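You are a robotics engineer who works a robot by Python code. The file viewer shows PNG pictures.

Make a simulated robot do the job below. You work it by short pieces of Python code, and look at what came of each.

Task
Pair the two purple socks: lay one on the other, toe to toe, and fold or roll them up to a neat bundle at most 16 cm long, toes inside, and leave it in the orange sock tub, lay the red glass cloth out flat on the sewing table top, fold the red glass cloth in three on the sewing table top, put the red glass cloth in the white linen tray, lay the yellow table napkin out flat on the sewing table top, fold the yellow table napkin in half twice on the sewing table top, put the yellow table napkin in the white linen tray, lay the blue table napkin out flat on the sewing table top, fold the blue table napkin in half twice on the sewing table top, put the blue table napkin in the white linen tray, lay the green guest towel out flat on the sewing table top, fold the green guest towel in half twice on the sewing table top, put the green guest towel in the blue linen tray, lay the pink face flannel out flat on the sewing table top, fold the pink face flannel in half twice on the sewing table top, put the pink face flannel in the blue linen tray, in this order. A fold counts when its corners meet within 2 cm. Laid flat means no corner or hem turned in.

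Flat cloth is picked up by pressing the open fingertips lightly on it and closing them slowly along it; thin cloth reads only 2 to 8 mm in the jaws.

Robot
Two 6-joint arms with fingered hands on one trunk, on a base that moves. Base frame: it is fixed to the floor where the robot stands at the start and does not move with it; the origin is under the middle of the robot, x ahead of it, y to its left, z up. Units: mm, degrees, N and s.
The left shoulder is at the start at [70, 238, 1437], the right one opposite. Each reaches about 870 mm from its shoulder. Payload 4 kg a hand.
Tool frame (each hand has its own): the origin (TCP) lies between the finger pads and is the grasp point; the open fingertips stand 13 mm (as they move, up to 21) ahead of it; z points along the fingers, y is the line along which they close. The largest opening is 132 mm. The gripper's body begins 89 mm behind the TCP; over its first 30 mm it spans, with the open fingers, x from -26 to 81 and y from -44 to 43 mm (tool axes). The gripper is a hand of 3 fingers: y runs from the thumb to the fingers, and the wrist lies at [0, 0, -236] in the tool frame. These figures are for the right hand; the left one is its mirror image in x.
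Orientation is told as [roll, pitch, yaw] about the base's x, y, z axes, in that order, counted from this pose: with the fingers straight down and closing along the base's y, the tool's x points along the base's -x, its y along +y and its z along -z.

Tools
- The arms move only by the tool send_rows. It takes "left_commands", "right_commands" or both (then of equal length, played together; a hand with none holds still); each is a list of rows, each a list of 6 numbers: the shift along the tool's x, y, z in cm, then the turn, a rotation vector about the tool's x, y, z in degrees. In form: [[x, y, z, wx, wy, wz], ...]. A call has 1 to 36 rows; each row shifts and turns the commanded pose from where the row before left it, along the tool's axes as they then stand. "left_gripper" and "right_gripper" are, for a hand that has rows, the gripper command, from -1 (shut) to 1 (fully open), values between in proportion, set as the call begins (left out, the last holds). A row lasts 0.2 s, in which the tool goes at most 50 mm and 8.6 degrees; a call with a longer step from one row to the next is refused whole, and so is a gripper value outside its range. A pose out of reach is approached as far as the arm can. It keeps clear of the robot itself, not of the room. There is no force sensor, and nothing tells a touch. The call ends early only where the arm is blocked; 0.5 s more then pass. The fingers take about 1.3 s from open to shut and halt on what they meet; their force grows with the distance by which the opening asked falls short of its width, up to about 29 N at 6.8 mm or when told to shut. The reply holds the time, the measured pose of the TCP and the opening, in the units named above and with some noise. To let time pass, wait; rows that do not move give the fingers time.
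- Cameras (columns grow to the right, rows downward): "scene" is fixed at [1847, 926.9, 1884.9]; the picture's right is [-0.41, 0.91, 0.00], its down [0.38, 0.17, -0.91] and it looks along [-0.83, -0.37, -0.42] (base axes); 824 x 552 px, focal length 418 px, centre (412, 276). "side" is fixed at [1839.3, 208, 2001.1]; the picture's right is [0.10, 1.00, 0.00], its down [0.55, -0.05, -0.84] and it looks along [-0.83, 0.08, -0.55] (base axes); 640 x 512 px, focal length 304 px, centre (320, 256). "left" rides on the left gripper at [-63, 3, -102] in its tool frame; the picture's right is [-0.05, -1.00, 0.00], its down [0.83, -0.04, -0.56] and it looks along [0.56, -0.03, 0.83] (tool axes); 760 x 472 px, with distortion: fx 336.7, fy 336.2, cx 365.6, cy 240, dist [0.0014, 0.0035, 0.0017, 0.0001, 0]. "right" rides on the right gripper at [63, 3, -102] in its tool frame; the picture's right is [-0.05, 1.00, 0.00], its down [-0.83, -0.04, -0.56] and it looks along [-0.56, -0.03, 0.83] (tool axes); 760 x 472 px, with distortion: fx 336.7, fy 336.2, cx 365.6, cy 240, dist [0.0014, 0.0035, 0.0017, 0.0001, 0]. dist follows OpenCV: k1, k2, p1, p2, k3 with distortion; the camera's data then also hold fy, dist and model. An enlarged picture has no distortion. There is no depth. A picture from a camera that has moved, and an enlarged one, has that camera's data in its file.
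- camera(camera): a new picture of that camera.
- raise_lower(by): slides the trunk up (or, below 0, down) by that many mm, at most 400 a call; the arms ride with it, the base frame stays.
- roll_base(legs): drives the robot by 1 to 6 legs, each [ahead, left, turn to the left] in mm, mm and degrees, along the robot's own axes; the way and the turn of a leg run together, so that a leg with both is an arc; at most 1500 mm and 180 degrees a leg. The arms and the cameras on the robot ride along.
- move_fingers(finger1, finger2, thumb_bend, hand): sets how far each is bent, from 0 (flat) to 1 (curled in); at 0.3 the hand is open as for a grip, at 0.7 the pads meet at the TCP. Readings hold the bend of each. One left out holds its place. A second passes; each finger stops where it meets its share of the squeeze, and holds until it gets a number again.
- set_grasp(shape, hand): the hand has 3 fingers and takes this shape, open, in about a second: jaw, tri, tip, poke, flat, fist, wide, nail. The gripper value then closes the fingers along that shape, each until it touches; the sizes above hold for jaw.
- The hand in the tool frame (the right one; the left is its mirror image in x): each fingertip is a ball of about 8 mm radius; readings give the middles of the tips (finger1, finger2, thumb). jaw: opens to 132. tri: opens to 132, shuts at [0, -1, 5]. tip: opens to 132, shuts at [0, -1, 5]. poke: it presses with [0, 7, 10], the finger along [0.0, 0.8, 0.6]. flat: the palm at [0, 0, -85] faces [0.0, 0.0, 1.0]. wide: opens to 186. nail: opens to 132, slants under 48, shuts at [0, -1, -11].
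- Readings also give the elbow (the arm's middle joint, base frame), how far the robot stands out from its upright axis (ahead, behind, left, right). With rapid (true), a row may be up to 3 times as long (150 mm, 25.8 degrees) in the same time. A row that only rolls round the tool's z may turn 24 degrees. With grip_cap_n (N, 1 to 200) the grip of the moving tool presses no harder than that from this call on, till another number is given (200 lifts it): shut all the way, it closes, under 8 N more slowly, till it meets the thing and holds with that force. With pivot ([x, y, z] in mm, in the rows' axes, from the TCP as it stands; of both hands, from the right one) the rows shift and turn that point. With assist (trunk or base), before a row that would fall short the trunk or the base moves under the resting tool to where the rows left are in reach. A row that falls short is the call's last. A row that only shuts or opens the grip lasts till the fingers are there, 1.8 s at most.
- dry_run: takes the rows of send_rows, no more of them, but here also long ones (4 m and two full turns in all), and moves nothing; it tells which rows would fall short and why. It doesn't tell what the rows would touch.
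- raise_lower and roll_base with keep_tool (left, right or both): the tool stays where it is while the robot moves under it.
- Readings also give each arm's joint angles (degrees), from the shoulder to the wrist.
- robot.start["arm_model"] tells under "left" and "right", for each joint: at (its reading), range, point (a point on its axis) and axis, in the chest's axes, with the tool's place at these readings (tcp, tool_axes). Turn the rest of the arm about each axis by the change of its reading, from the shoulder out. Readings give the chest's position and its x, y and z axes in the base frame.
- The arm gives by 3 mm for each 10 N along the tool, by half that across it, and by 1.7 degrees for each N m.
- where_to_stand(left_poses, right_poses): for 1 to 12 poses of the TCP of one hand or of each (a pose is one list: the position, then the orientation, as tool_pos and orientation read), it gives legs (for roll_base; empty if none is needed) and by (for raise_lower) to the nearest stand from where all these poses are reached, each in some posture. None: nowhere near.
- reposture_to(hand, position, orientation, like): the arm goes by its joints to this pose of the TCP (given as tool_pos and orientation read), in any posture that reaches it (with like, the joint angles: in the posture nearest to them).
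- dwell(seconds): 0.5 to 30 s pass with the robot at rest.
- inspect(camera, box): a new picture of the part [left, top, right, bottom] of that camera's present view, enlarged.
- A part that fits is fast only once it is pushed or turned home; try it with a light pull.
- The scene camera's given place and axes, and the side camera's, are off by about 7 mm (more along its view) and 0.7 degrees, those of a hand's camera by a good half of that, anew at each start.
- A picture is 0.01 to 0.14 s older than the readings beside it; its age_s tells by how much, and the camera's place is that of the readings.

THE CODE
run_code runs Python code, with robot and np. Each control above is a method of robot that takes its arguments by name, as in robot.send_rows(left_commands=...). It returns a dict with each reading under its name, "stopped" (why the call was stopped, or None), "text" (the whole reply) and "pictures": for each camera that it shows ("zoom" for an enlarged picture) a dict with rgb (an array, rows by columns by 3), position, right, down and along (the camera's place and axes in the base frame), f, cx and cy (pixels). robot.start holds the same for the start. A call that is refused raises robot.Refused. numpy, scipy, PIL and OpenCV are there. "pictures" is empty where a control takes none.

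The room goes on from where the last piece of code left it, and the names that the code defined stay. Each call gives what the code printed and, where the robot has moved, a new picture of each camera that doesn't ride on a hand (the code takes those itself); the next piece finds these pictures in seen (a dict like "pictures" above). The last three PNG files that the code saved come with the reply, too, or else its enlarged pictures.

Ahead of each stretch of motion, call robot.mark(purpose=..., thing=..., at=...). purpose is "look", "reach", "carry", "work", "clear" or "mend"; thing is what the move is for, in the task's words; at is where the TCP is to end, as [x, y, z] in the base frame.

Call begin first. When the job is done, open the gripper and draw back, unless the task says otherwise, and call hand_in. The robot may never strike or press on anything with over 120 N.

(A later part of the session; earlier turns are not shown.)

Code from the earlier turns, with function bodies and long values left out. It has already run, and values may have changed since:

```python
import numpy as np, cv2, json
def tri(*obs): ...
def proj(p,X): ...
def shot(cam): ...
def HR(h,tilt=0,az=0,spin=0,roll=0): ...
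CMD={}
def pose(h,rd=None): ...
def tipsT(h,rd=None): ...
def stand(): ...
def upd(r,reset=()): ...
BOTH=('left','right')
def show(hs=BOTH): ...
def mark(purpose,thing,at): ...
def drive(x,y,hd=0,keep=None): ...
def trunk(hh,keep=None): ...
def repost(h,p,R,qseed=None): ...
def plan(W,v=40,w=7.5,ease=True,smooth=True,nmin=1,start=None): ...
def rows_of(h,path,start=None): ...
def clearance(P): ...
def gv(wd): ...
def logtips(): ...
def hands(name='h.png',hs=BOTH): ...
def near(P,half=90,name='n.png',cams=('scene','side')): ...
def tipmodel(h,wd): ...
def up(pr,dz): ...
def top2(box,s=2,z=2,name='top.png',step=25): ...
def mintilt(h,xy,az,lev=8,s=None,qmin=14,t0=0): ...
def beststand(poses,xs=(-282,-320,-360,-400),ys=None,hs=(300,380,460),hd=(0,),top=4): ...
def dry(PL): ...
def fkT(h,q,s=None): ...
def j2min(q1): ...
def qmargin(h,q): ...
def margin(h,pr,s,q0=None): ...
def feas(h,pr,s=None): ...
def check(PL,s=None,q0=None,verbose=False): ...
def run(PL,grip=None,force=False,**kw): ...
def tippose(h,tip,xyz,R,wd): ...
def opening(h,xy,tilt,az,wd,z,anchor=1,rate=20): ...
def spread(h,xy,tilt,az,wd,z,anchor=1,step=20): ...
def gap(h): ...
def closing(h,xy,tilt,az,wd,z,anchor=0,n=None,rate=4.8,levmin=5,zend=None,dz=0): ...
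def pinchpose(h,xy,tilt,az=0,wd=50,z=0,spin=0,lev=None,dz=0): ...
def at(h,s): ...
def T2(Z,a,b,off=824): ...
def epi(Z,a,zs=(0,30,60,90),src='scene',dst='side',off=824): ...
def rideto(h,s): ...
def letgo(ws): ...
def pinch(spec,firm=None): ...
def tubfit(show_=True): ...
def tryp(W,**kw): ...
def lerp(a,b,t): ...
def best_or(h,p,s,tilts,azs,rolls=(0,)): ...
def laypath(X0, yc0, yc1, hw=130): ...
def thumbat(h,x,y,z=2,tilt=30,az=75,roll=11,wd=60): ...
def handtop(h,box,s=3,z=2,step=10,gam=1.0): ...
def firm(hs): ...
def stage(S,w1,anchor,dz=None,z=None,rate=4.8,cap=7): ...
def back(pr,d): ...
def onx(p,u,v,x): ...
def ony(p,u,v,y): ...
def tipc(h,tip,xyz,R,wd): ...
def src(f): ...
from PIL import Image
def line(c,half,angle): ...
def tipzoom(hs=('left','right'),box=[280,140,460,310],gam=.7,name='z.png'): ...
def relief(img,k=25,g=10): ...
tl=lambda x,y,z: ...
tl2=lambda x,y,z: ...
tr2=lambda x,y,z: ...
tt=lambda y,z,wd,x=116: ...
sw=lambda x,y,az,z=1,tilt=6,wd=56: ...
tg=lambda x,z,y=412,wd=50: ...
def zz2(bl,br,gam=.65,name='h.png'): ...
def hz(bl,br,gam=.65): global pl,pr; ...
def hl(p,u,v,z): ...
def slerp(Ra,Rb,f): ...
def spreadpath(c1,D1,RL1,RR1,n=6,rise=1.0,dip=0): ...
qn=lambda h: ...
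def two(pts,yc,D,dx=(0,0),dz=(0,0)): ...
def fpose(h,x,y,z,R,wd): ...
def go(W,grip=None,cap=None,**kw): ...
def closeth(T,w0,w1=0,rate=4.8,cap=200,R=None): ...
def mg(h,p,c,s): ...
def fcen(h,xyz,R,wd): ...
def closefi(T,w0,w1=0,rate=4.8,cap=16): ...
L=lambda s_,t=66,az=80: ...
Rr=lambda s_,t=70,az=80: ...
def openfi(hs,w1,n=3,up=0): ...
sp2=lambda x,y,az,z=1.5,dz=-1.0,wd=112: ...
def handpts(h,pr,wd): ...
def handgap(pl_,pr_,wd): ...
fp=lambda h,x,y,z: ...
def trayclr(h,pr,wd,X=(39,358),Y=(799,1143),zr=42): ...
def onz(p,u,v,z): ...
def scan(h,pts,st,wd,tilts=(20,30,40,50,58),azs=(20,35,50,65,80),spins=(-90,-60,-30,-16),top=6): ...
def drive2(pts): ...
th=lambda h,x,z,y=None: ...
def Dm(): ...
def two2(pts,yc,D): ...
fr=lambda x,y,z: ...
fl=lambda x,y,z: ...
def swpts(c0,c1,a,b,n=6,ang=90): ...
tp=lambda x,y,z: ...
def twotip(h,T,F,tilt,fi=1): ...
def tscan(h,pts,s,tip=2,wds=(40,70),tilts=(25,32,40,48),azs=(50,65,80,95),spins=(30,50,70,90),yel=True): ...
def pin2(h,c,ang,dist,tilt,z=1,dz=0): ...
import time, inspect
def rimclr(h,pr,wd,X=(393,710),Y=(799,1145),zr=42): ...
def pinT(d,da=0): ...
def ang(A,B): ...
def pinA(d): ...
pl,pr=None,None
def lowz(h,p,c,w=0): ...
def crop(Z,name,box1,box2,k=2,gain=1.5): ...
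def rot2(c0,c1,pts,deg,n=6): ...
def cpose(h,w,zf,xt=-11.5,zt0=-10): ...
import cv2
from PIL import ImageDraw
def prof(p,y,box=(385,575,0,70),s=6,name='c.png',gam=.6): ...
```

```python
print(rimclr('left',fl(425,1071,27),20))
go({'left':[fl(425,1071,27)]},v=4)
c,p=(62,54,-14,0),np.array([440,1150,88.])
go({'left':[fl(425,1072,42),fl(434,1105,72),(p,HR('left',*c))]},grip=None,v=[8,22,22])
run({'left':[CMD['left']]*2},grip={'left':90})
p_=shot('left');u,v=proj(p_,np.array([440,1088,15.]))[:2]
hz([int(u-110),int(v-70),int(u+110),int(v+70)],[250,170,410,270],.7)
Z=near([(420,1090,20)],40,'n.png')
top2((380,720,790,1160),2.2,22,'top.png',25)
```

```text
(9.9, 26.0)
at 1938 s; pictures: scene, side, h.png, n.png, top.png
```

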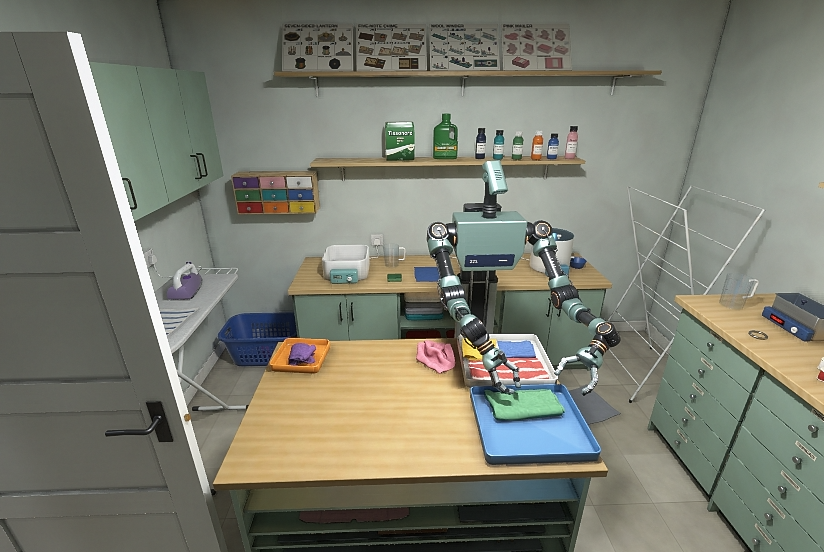

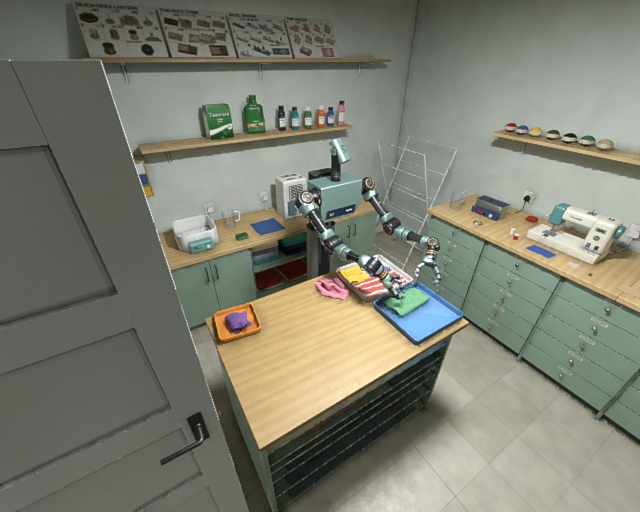

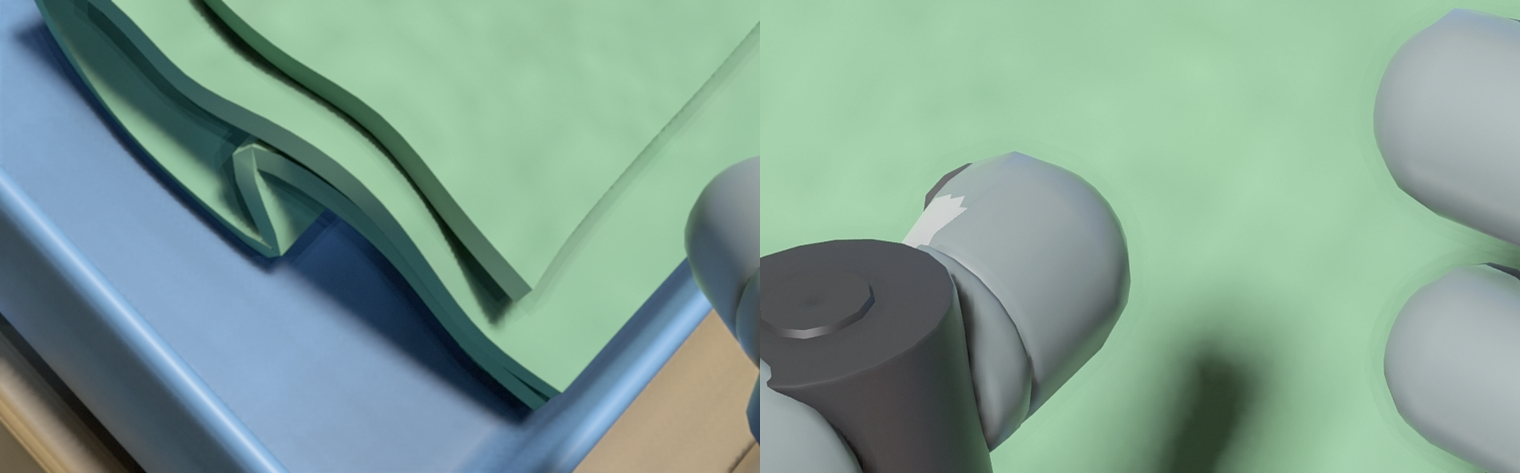

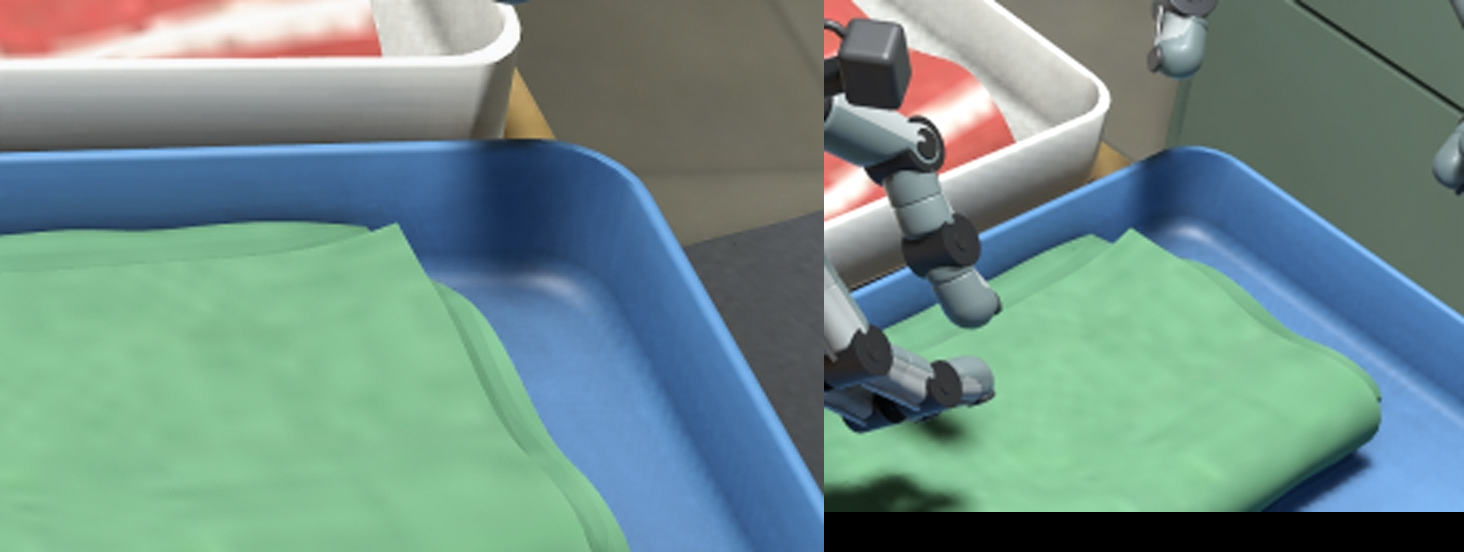

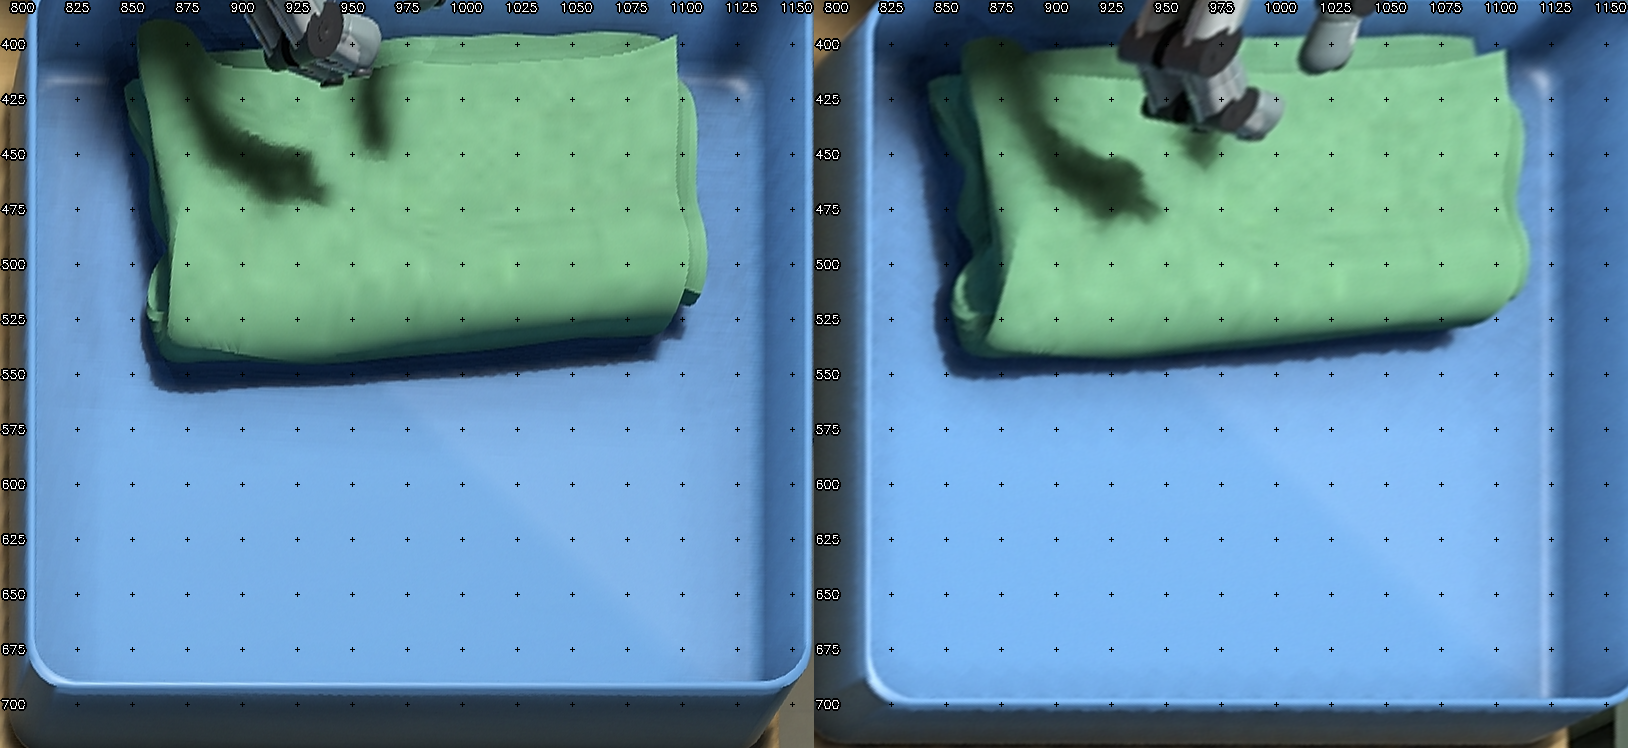

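```python
O=tri((Z['scene'],398,223),(Z['side'],1131-824,229),(pl,531,290));I=tri((Z['scene'],368,227),(Z['side'],1094-824,235),(pl,565,391))
print(O,I,np.linalg.norm((O[0]-I[0])[:2]))
print(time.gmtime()[3:5],inspect.currentframe().f_code.co_filename)
```

```text
(array([ 414.5, 1088.9,   36.1]), [0.8, 0.8, 0.4]) (array([ 398.8, 1089.1,   22.5]), [0.6, 0.7, 0.3]) 15.688284146018642
(18, 48) code741
at 1938 s; pictures: none, as the robot has not moved
```

```python
top2((0,300,580,820),3.2,15,'top.png',20)
Z=near([(40,640,10),(240,760,20)],25,'n.png')
```

```text
at 1938 s; pictures: top.png, n.png
```

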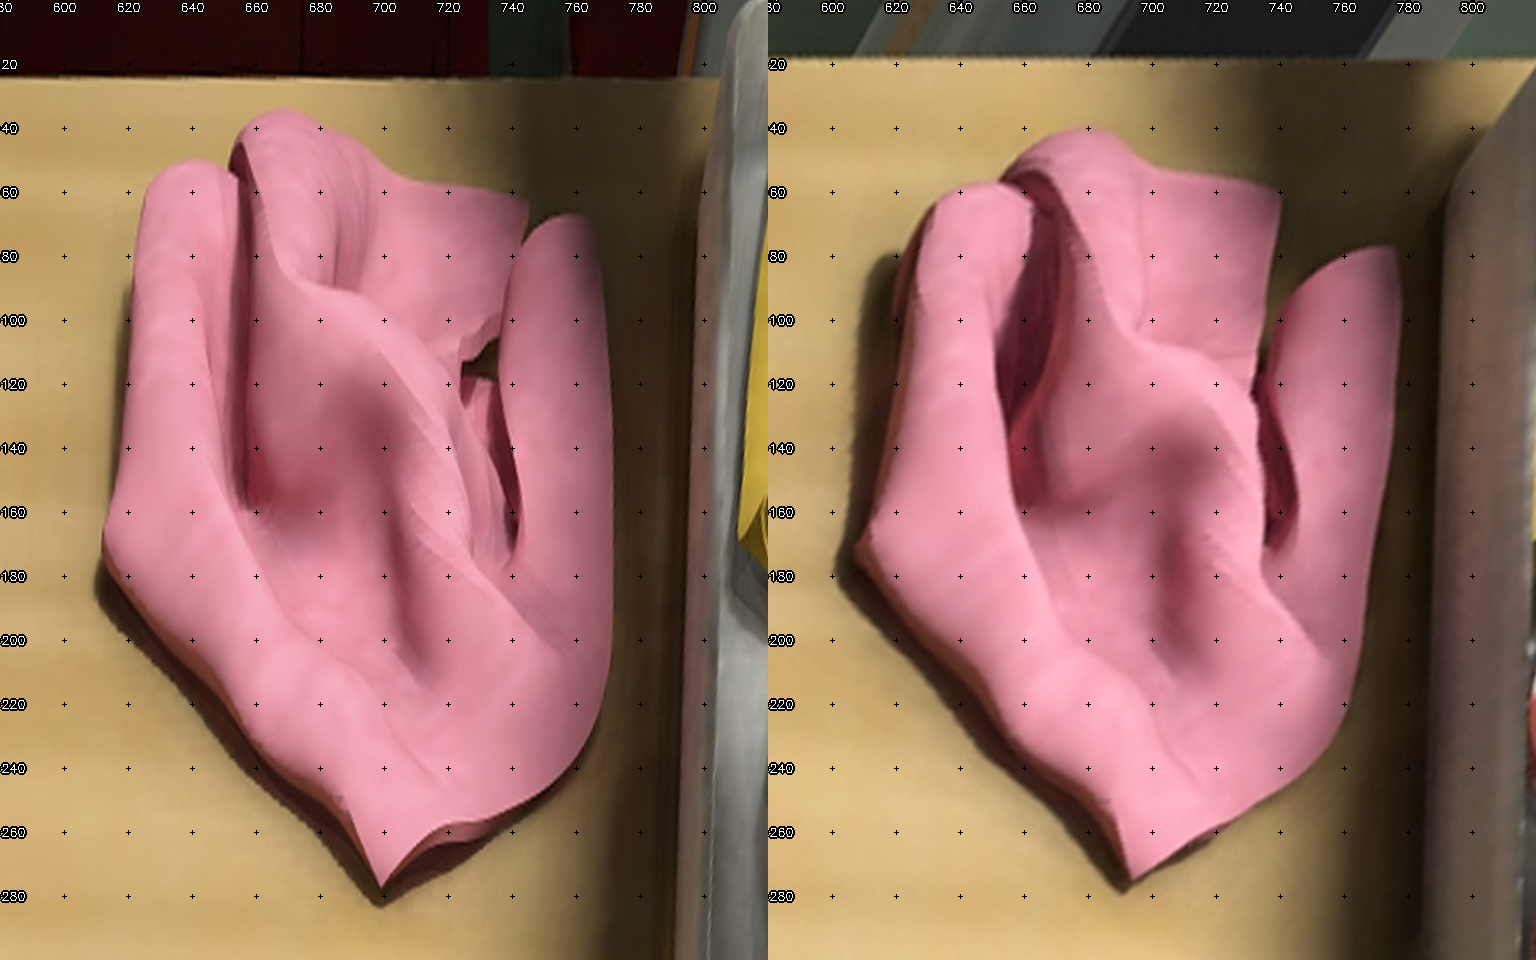

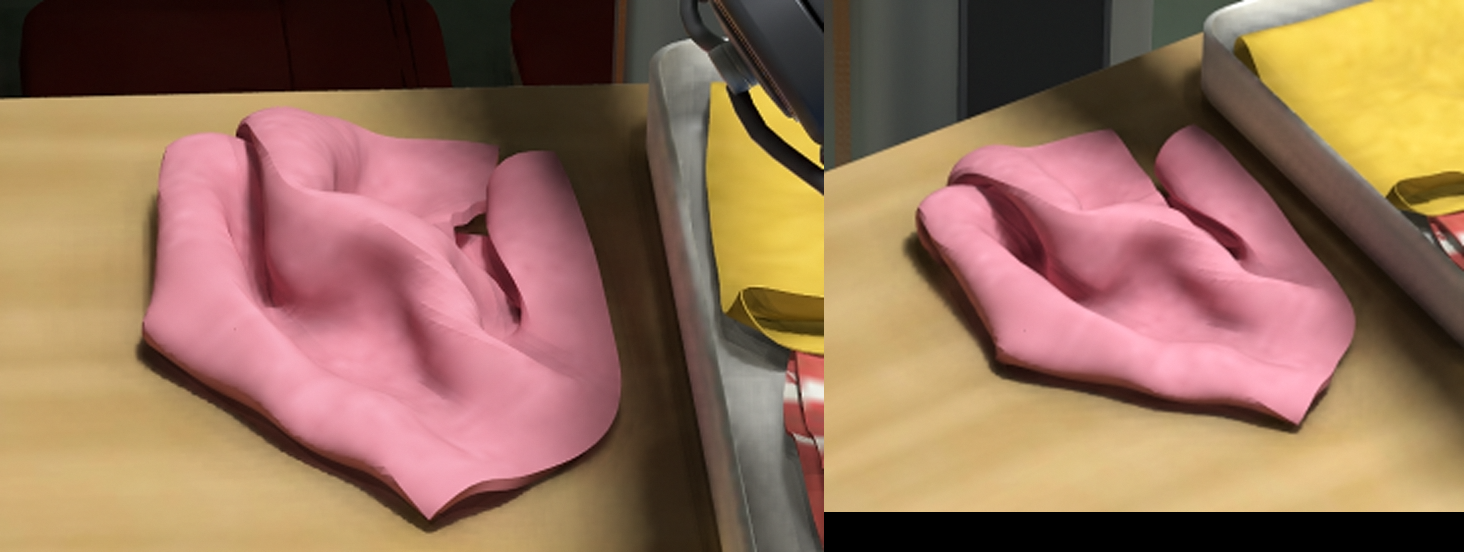

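```python
mark('reach','pink face flannel',[90,718,20])
s=stand();dx,dy=s[0]+400,s[1]-630
W={'left':[(np.array([330,1120,140.]),HR('left',58,62,-10)),(np.array([20+dx,760+dy,125.]),HR('left',58,78,10))],
   'right':[(np.array([330,900,140.]),HR('right',52,60,-10)),(np.array([-10+dx,560+dy,115.]),HR('right',62,70,35))]}
go(W,grip={'left':20,'right':70},v=40)
drive(-400,630,0)
for h in BOTH: CMD[h]=pose(h)
print(np.round(stand(),1),{h:np.round(CMD[h][0]) for h in BOTH})
hands('h.png',BOTH)
```

```text
[-395.9  629.1    0.8  416.9] {'left': array([ 26., 760., 126.]), 'right': array([ -2., 560., 116.])}
at 1944 s; pictures: scene, side, h.png
```

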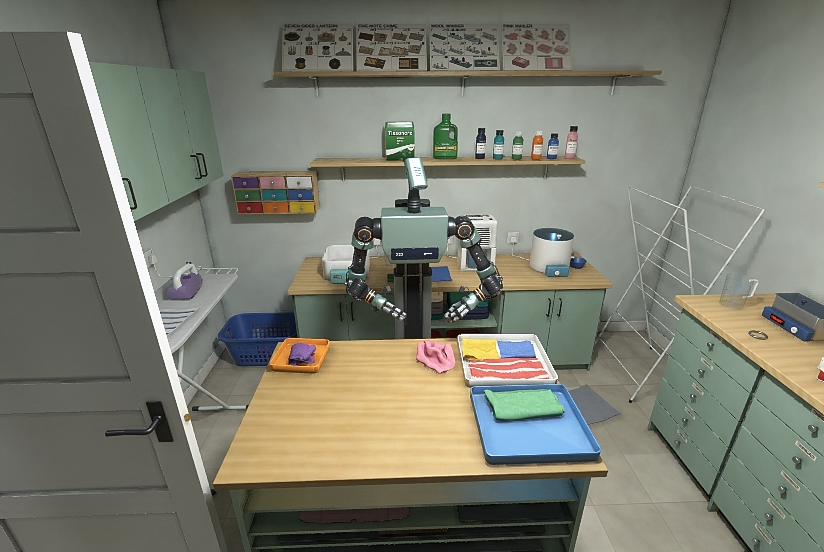

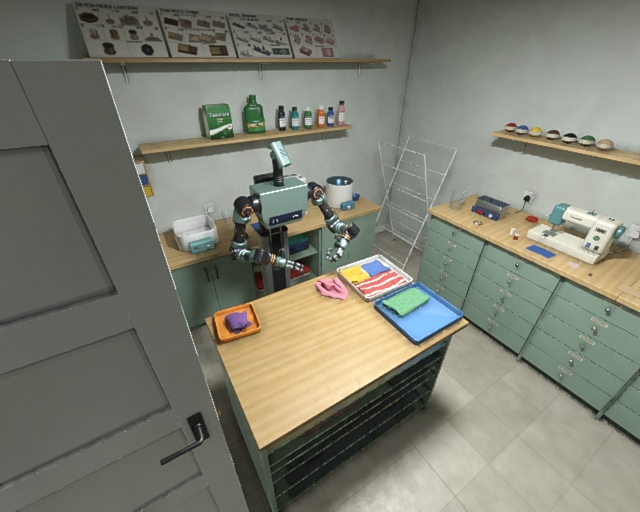

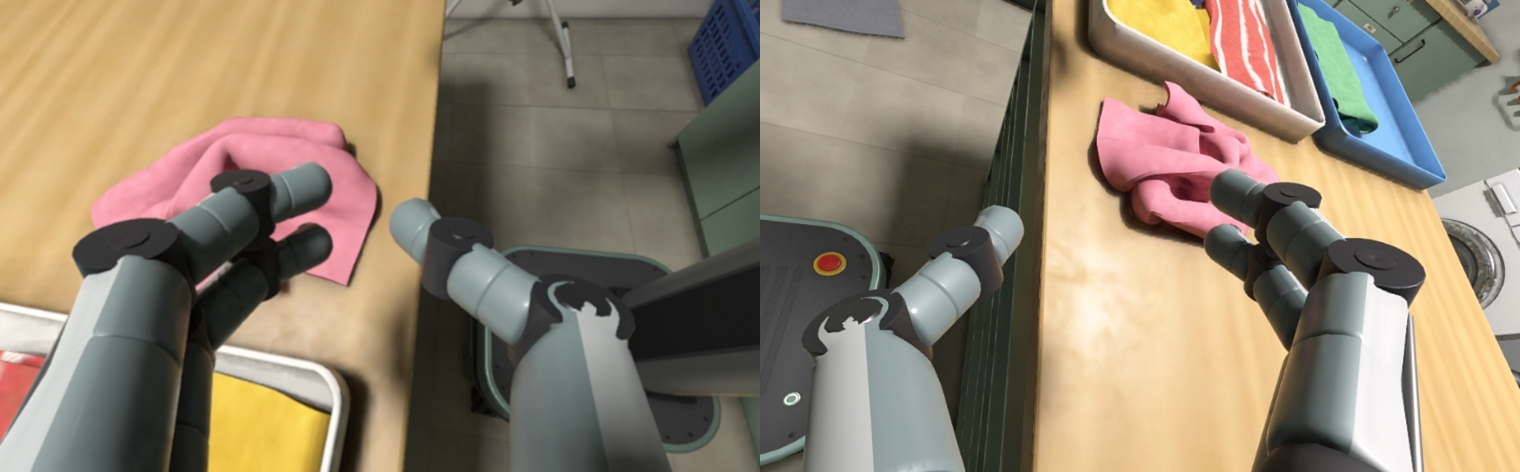

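```python
hz([200,100,420,300],[310,70,530,250],.8)
Image.fromarray(pr['rgb']).resize((1520,944),Image.BICUBIC).save('c.png')
```

```text
at 1944 s; pictures: h.png, c.png
```

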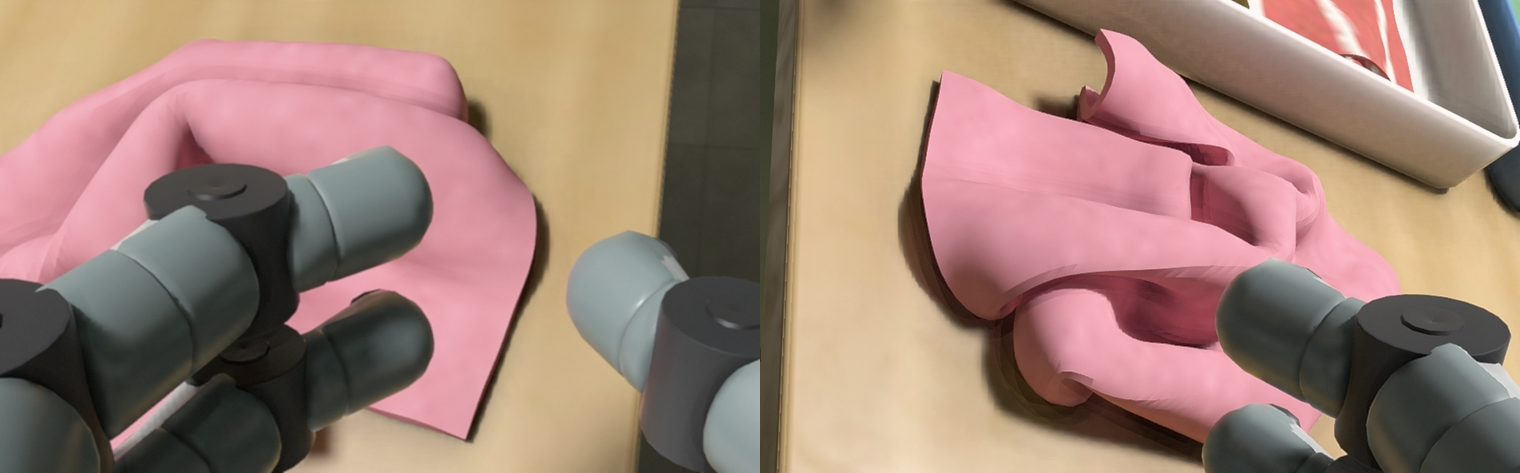

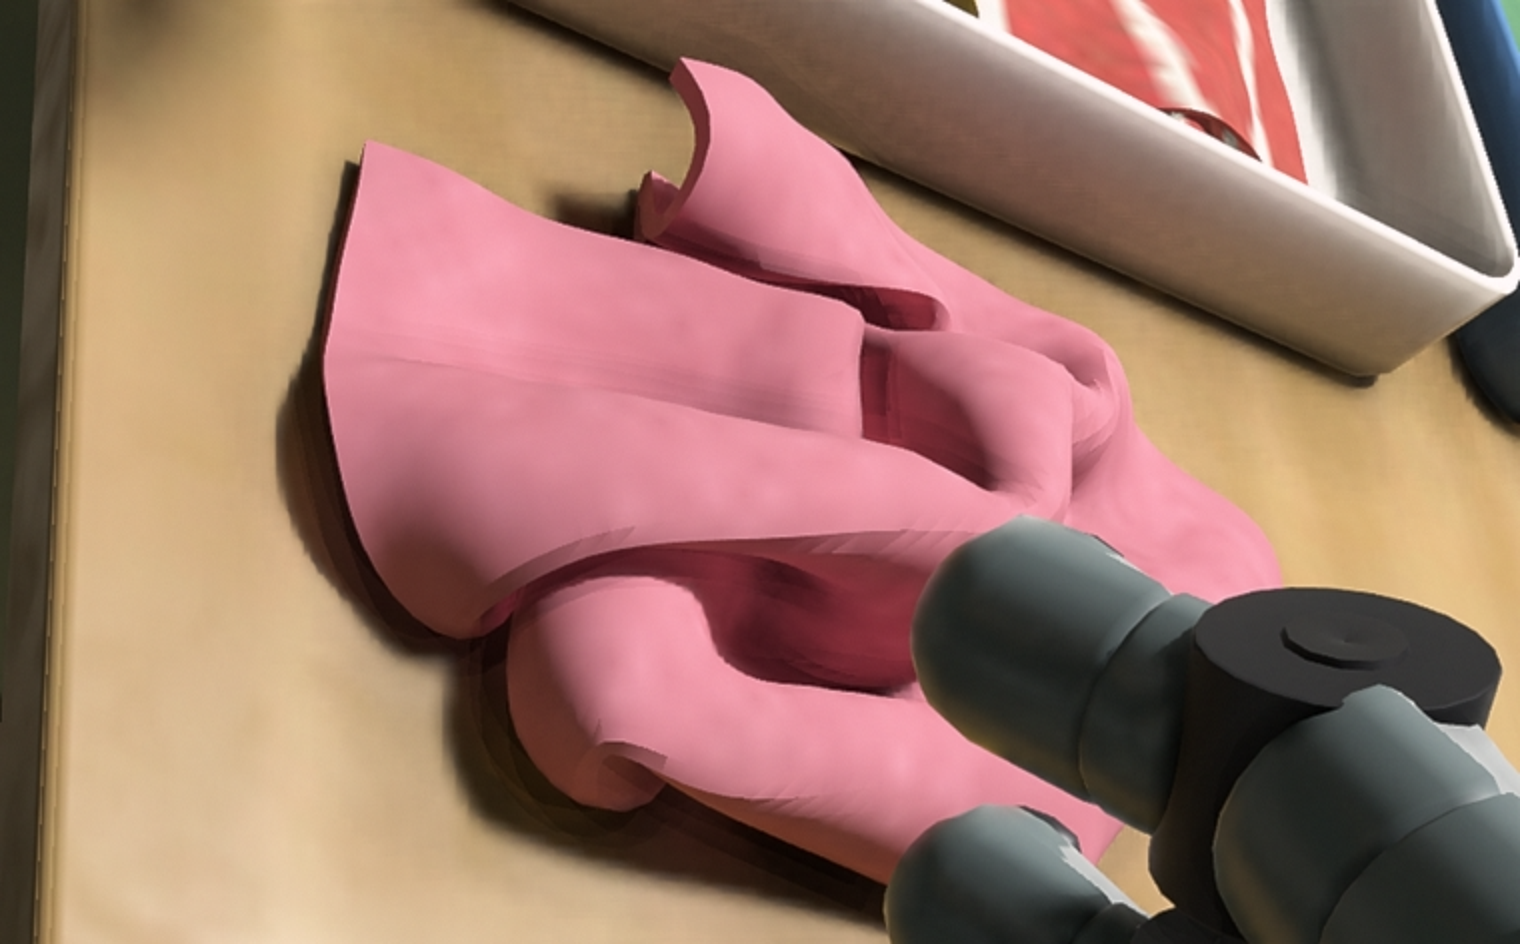

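```python
print('L',tri((Z['scene'],557,152),(Z['side'],1196-824,127),(pr,343,29)))
print('N',tri((Z['scene'],497,146),(Z['side'],1113-824,130),(pr,183,71),(pl,469,437)))
def rayx(p,u,v,x):
    d=p['along']+p['right']*(u-p['cx'])/p['f']+p['down']*(v-p['cy'])/p['f'];return p['position']+d*(x-p['position'][0])/d[0]
for uv in ((343,29),(353,55),(350,85),(340,105),(328,118),(320,110),(326,88)): print(uv,[np.round(rayx(pr,*uv,x)) for x in (80,86)])
print(np.round(pr['position']))
Z=near([(90,755,20)],35,'n.png');hz([200,230,380,345],[380,75,470,135],.7)
```

```text
L (array([100.1, 761.3,  35.2]), [0.6, 1.4, 0.8])
N (array([ 50.9, 746.5,   6.7]), [0.1, 1.7, 1.1, 1.7])
(343, 29) [array([ 80., 729.,  59.]), array([ 86., 739.,  52.])]
(353, 55) [array([ 80., 716.,  62.]), array([ 86., 725.,  55.])]
(350, 85) [array([ 80., 707.,  59.]), array([ 86., 716.,  52.])]
(340, 105) [array([ 80., 704.,  53.]), array([ 86., 713.,  46.])]
(328, 118) [array([ 80., 705.,  46.]), array([ 86., 714.,  39.])]
(320, 110) [array([ 80., 711.,  43.]), array([ 86., 720.,  35.])]
(326, 88) [array([ 80., 716.,  47.]), array([ 86., 725.,  40.])]
[-55. 509. 216.]
at 1944 s; pictures: n.png, h.png
```

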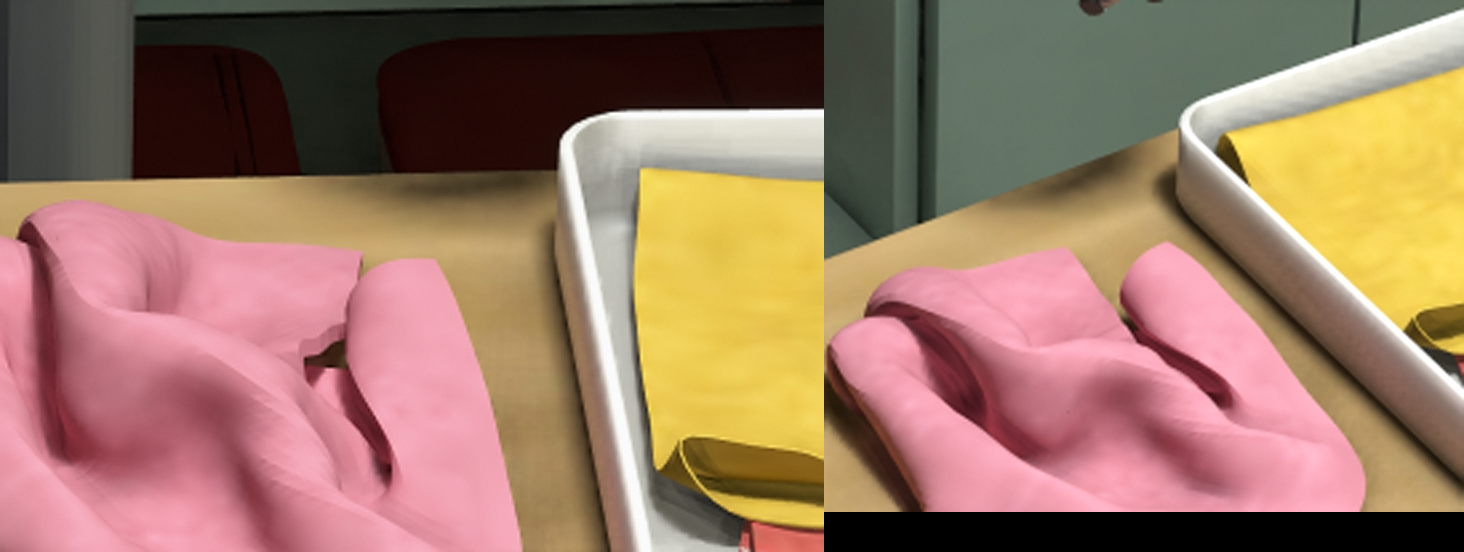

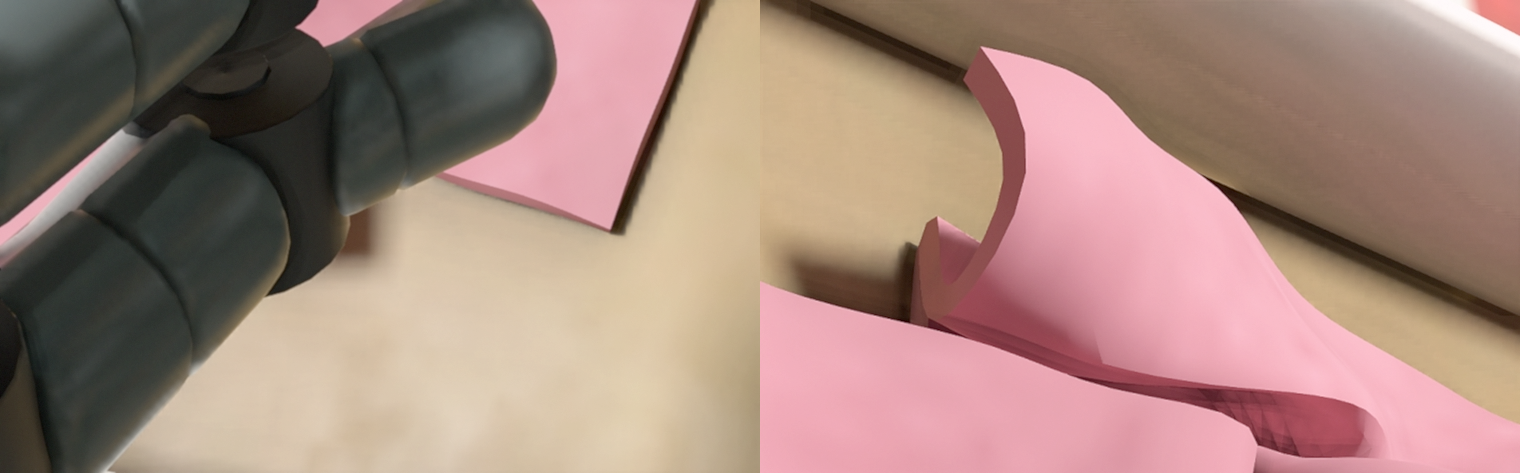

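```python
s=stand();WT=dict(X=(39,358),Y=(799,1143))
for tilt in (35,42,50):
    pr_,q=twotip('left',(76,716,5.5),(210,718,3),tilt);pr2,_=twotip('left',(86,616,5.5),(220,618,3),tilt)
    print(tilt,np.round(q),round(margin('left',pr_,s,qn('left'))),round(margin('left',pr2,s,qn('left'))),rimclr('left',pr_,q[2],**WT))
print(np.round(handpts('left',pr_,q[2])[[7,8,9,10,11,14,15,16,17,18]]).tolist())
for c in ((58,70,62,8),(58,58,62,8),(62,50,70,8)):
    R_=HR('left',*c);P_=tipc('left',2,[124,655,20],R_,50);print(c,round(margin('left',P_,s,qn('left'))),rimclr('left',P_,50,**WT))
for a_ in (5,-10,-25,-40):
  for tilt in (45,55):
    (p,R_),q=pin2('right',(88,618),a_,52,tilt,z=5,dz=-2.5);print(a_,tilt,np.round(q),round(margin('right',(p,R_),s,qn('right'))))
```

```text
35 [ 90.   4. 116.] 10 -9 (35.2, 2.0)
42 [ 90.   4. 116.] 13 -3 (26.0, 2.0)
50 [ 89.   4. 116.] 17 4 (15.2, 2.0)
[[210.0, 718.0, 11.0], [213.0, 726.0, 18.0], [217.0, 734.0, 25.0], [214.0, 746.0, 35.0], [211.0, 759.0, 46.0], [76.0, 716.0, 13.0], [75.0, 726.0, 21.0], [74.0, 735.0, 29.0], [73.0, 746.0, 39.0], [71.0, 757.0, 48.0]]
(58, 70, 62, 8) 3 (64.9, 11.0)
(58, 58, 62, 8) -7 (72.7, 11.0)
(62, 50, 70, 8) -14 (75.0, 11.0)
5 45 [86. 11. 34.] -1
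5 55 [86. 11. 34.] 9
-10 45 [101.  11.  34.] 3
-10 55 [101.  11.  34.] 11
-25 45 [116.  11.  34.] 1
-25 55 [116.  11.  34.] 3
-40 45 [131.  11.  34.] -21
-40 55 [131.  11.  34.] -10
at 1944 s; pictures: none, as the robot has not moved
```

```python
def tt(dx,dy,dz=0): return twotip('left',(76+dx,716+dy,5.5+dz),(210+dx,716+dy,3+dz),46)
P0,q=tt(0,0);P1,_=tt(72,-88)
print(q,round(margin('left',P1,s,qn('left'))),rimclr('left',P0,q[2],**WT))
R_=HR('left',58,72,62,8);print(round(margin('left',tipc('left',2,[192,668,20],R_,50),s,qn('left'))),round(margin('right',pin2('right',(150,630),-5,52,55,z=5,dz=-2.5)[0],s,qn('right'))))
mark('work','pink face flannel',P1[0].tolist())
go({'left':[tt(-15,12,75)[0],tt(0,2,34)[0]]},grip={'left':q[2]},v=[26,22])
go({'left':[P0]},v=11)
print(np.round(tipsT('left'),1).tolist())
go({'left':[P1]},v=16)
Z=near([(150,660,20)],75,'n.png');top2((80,380,490,730),3,15,'top.png',20)
```

```text
[ 90.4   4.1 116.5] 16 (21.8, 2.0)
13 15
[[210.2, 702.8, 29.5], [211.2, 719.6, 12.2], [77.3, 718.5, 13.7]]
at 1950 s; pictures: scene, side, n.png, top.png
```

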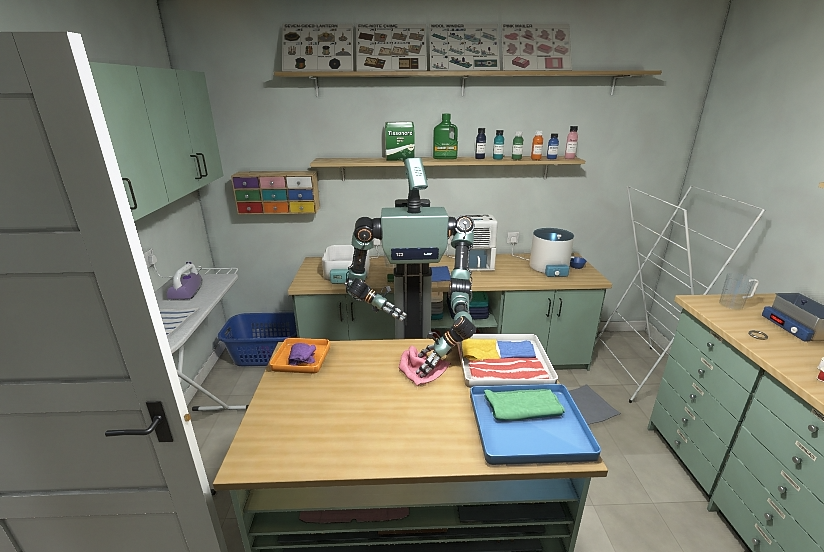

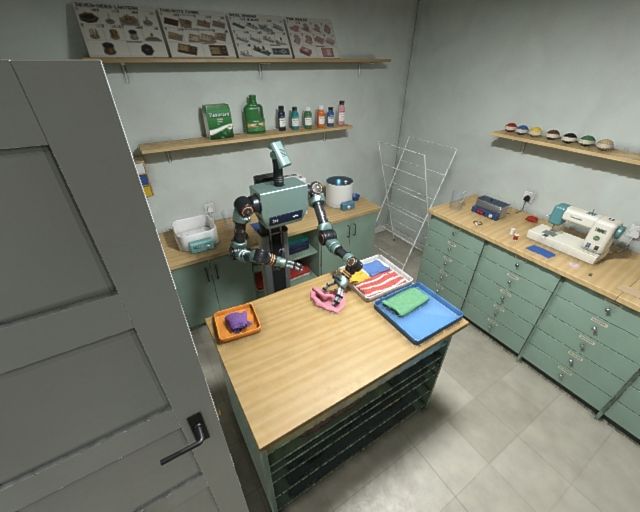

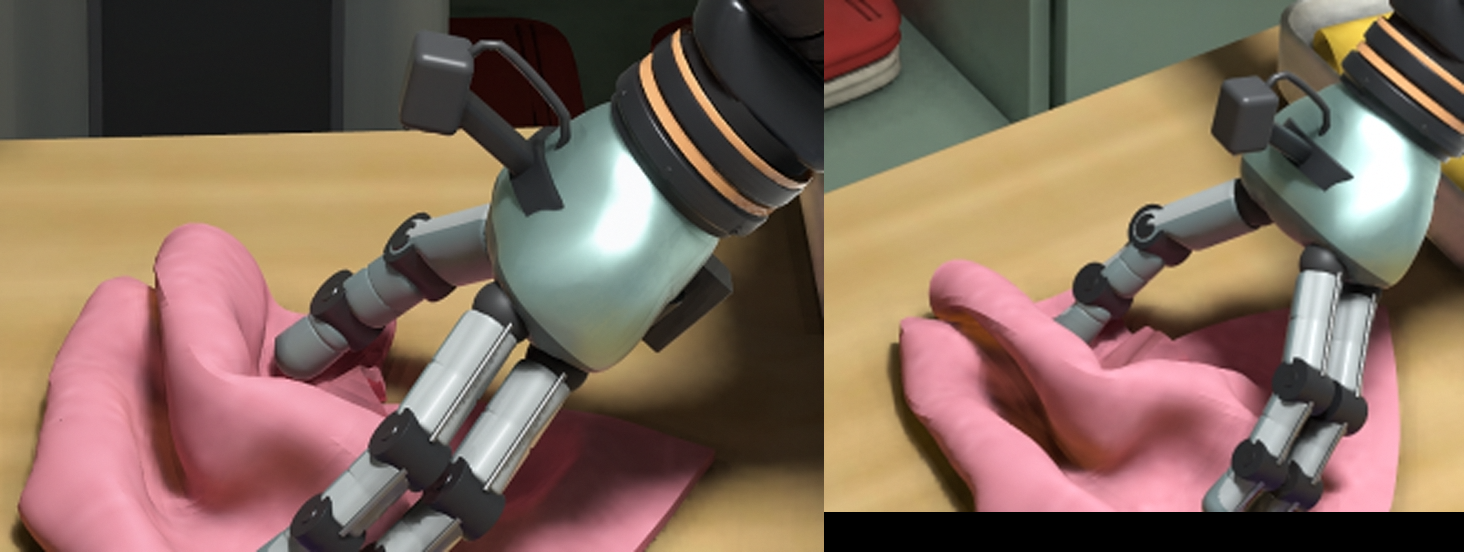

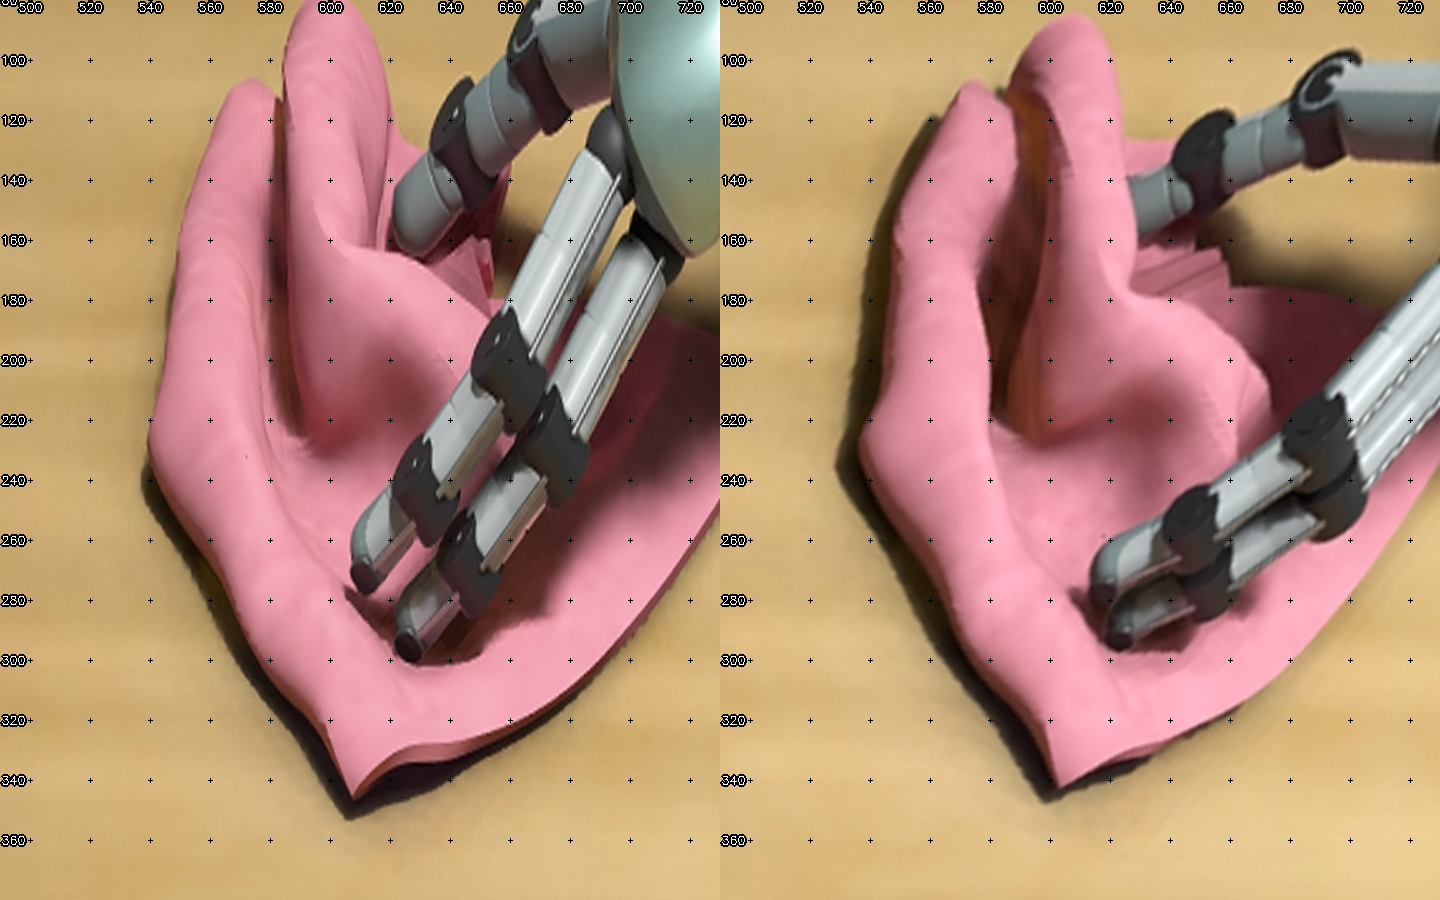

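```python
mark('reach','pink face flannel',[205,725,18])
go({'left':[tt(72,-84,30)[0],(np.array([185,745,125.]),HR('left',50,72,5))]},grip={'left':60},v=[16,30])
top2((40,380,490,830),2.2,8,'top.png',20);hands('h.png',BOTH)
Z=near([(130,660,10),(200,750,10)],50,'n.png')
```

```text
at 1952 s; pictures: scene, side, top.png, h.png, n.png
```

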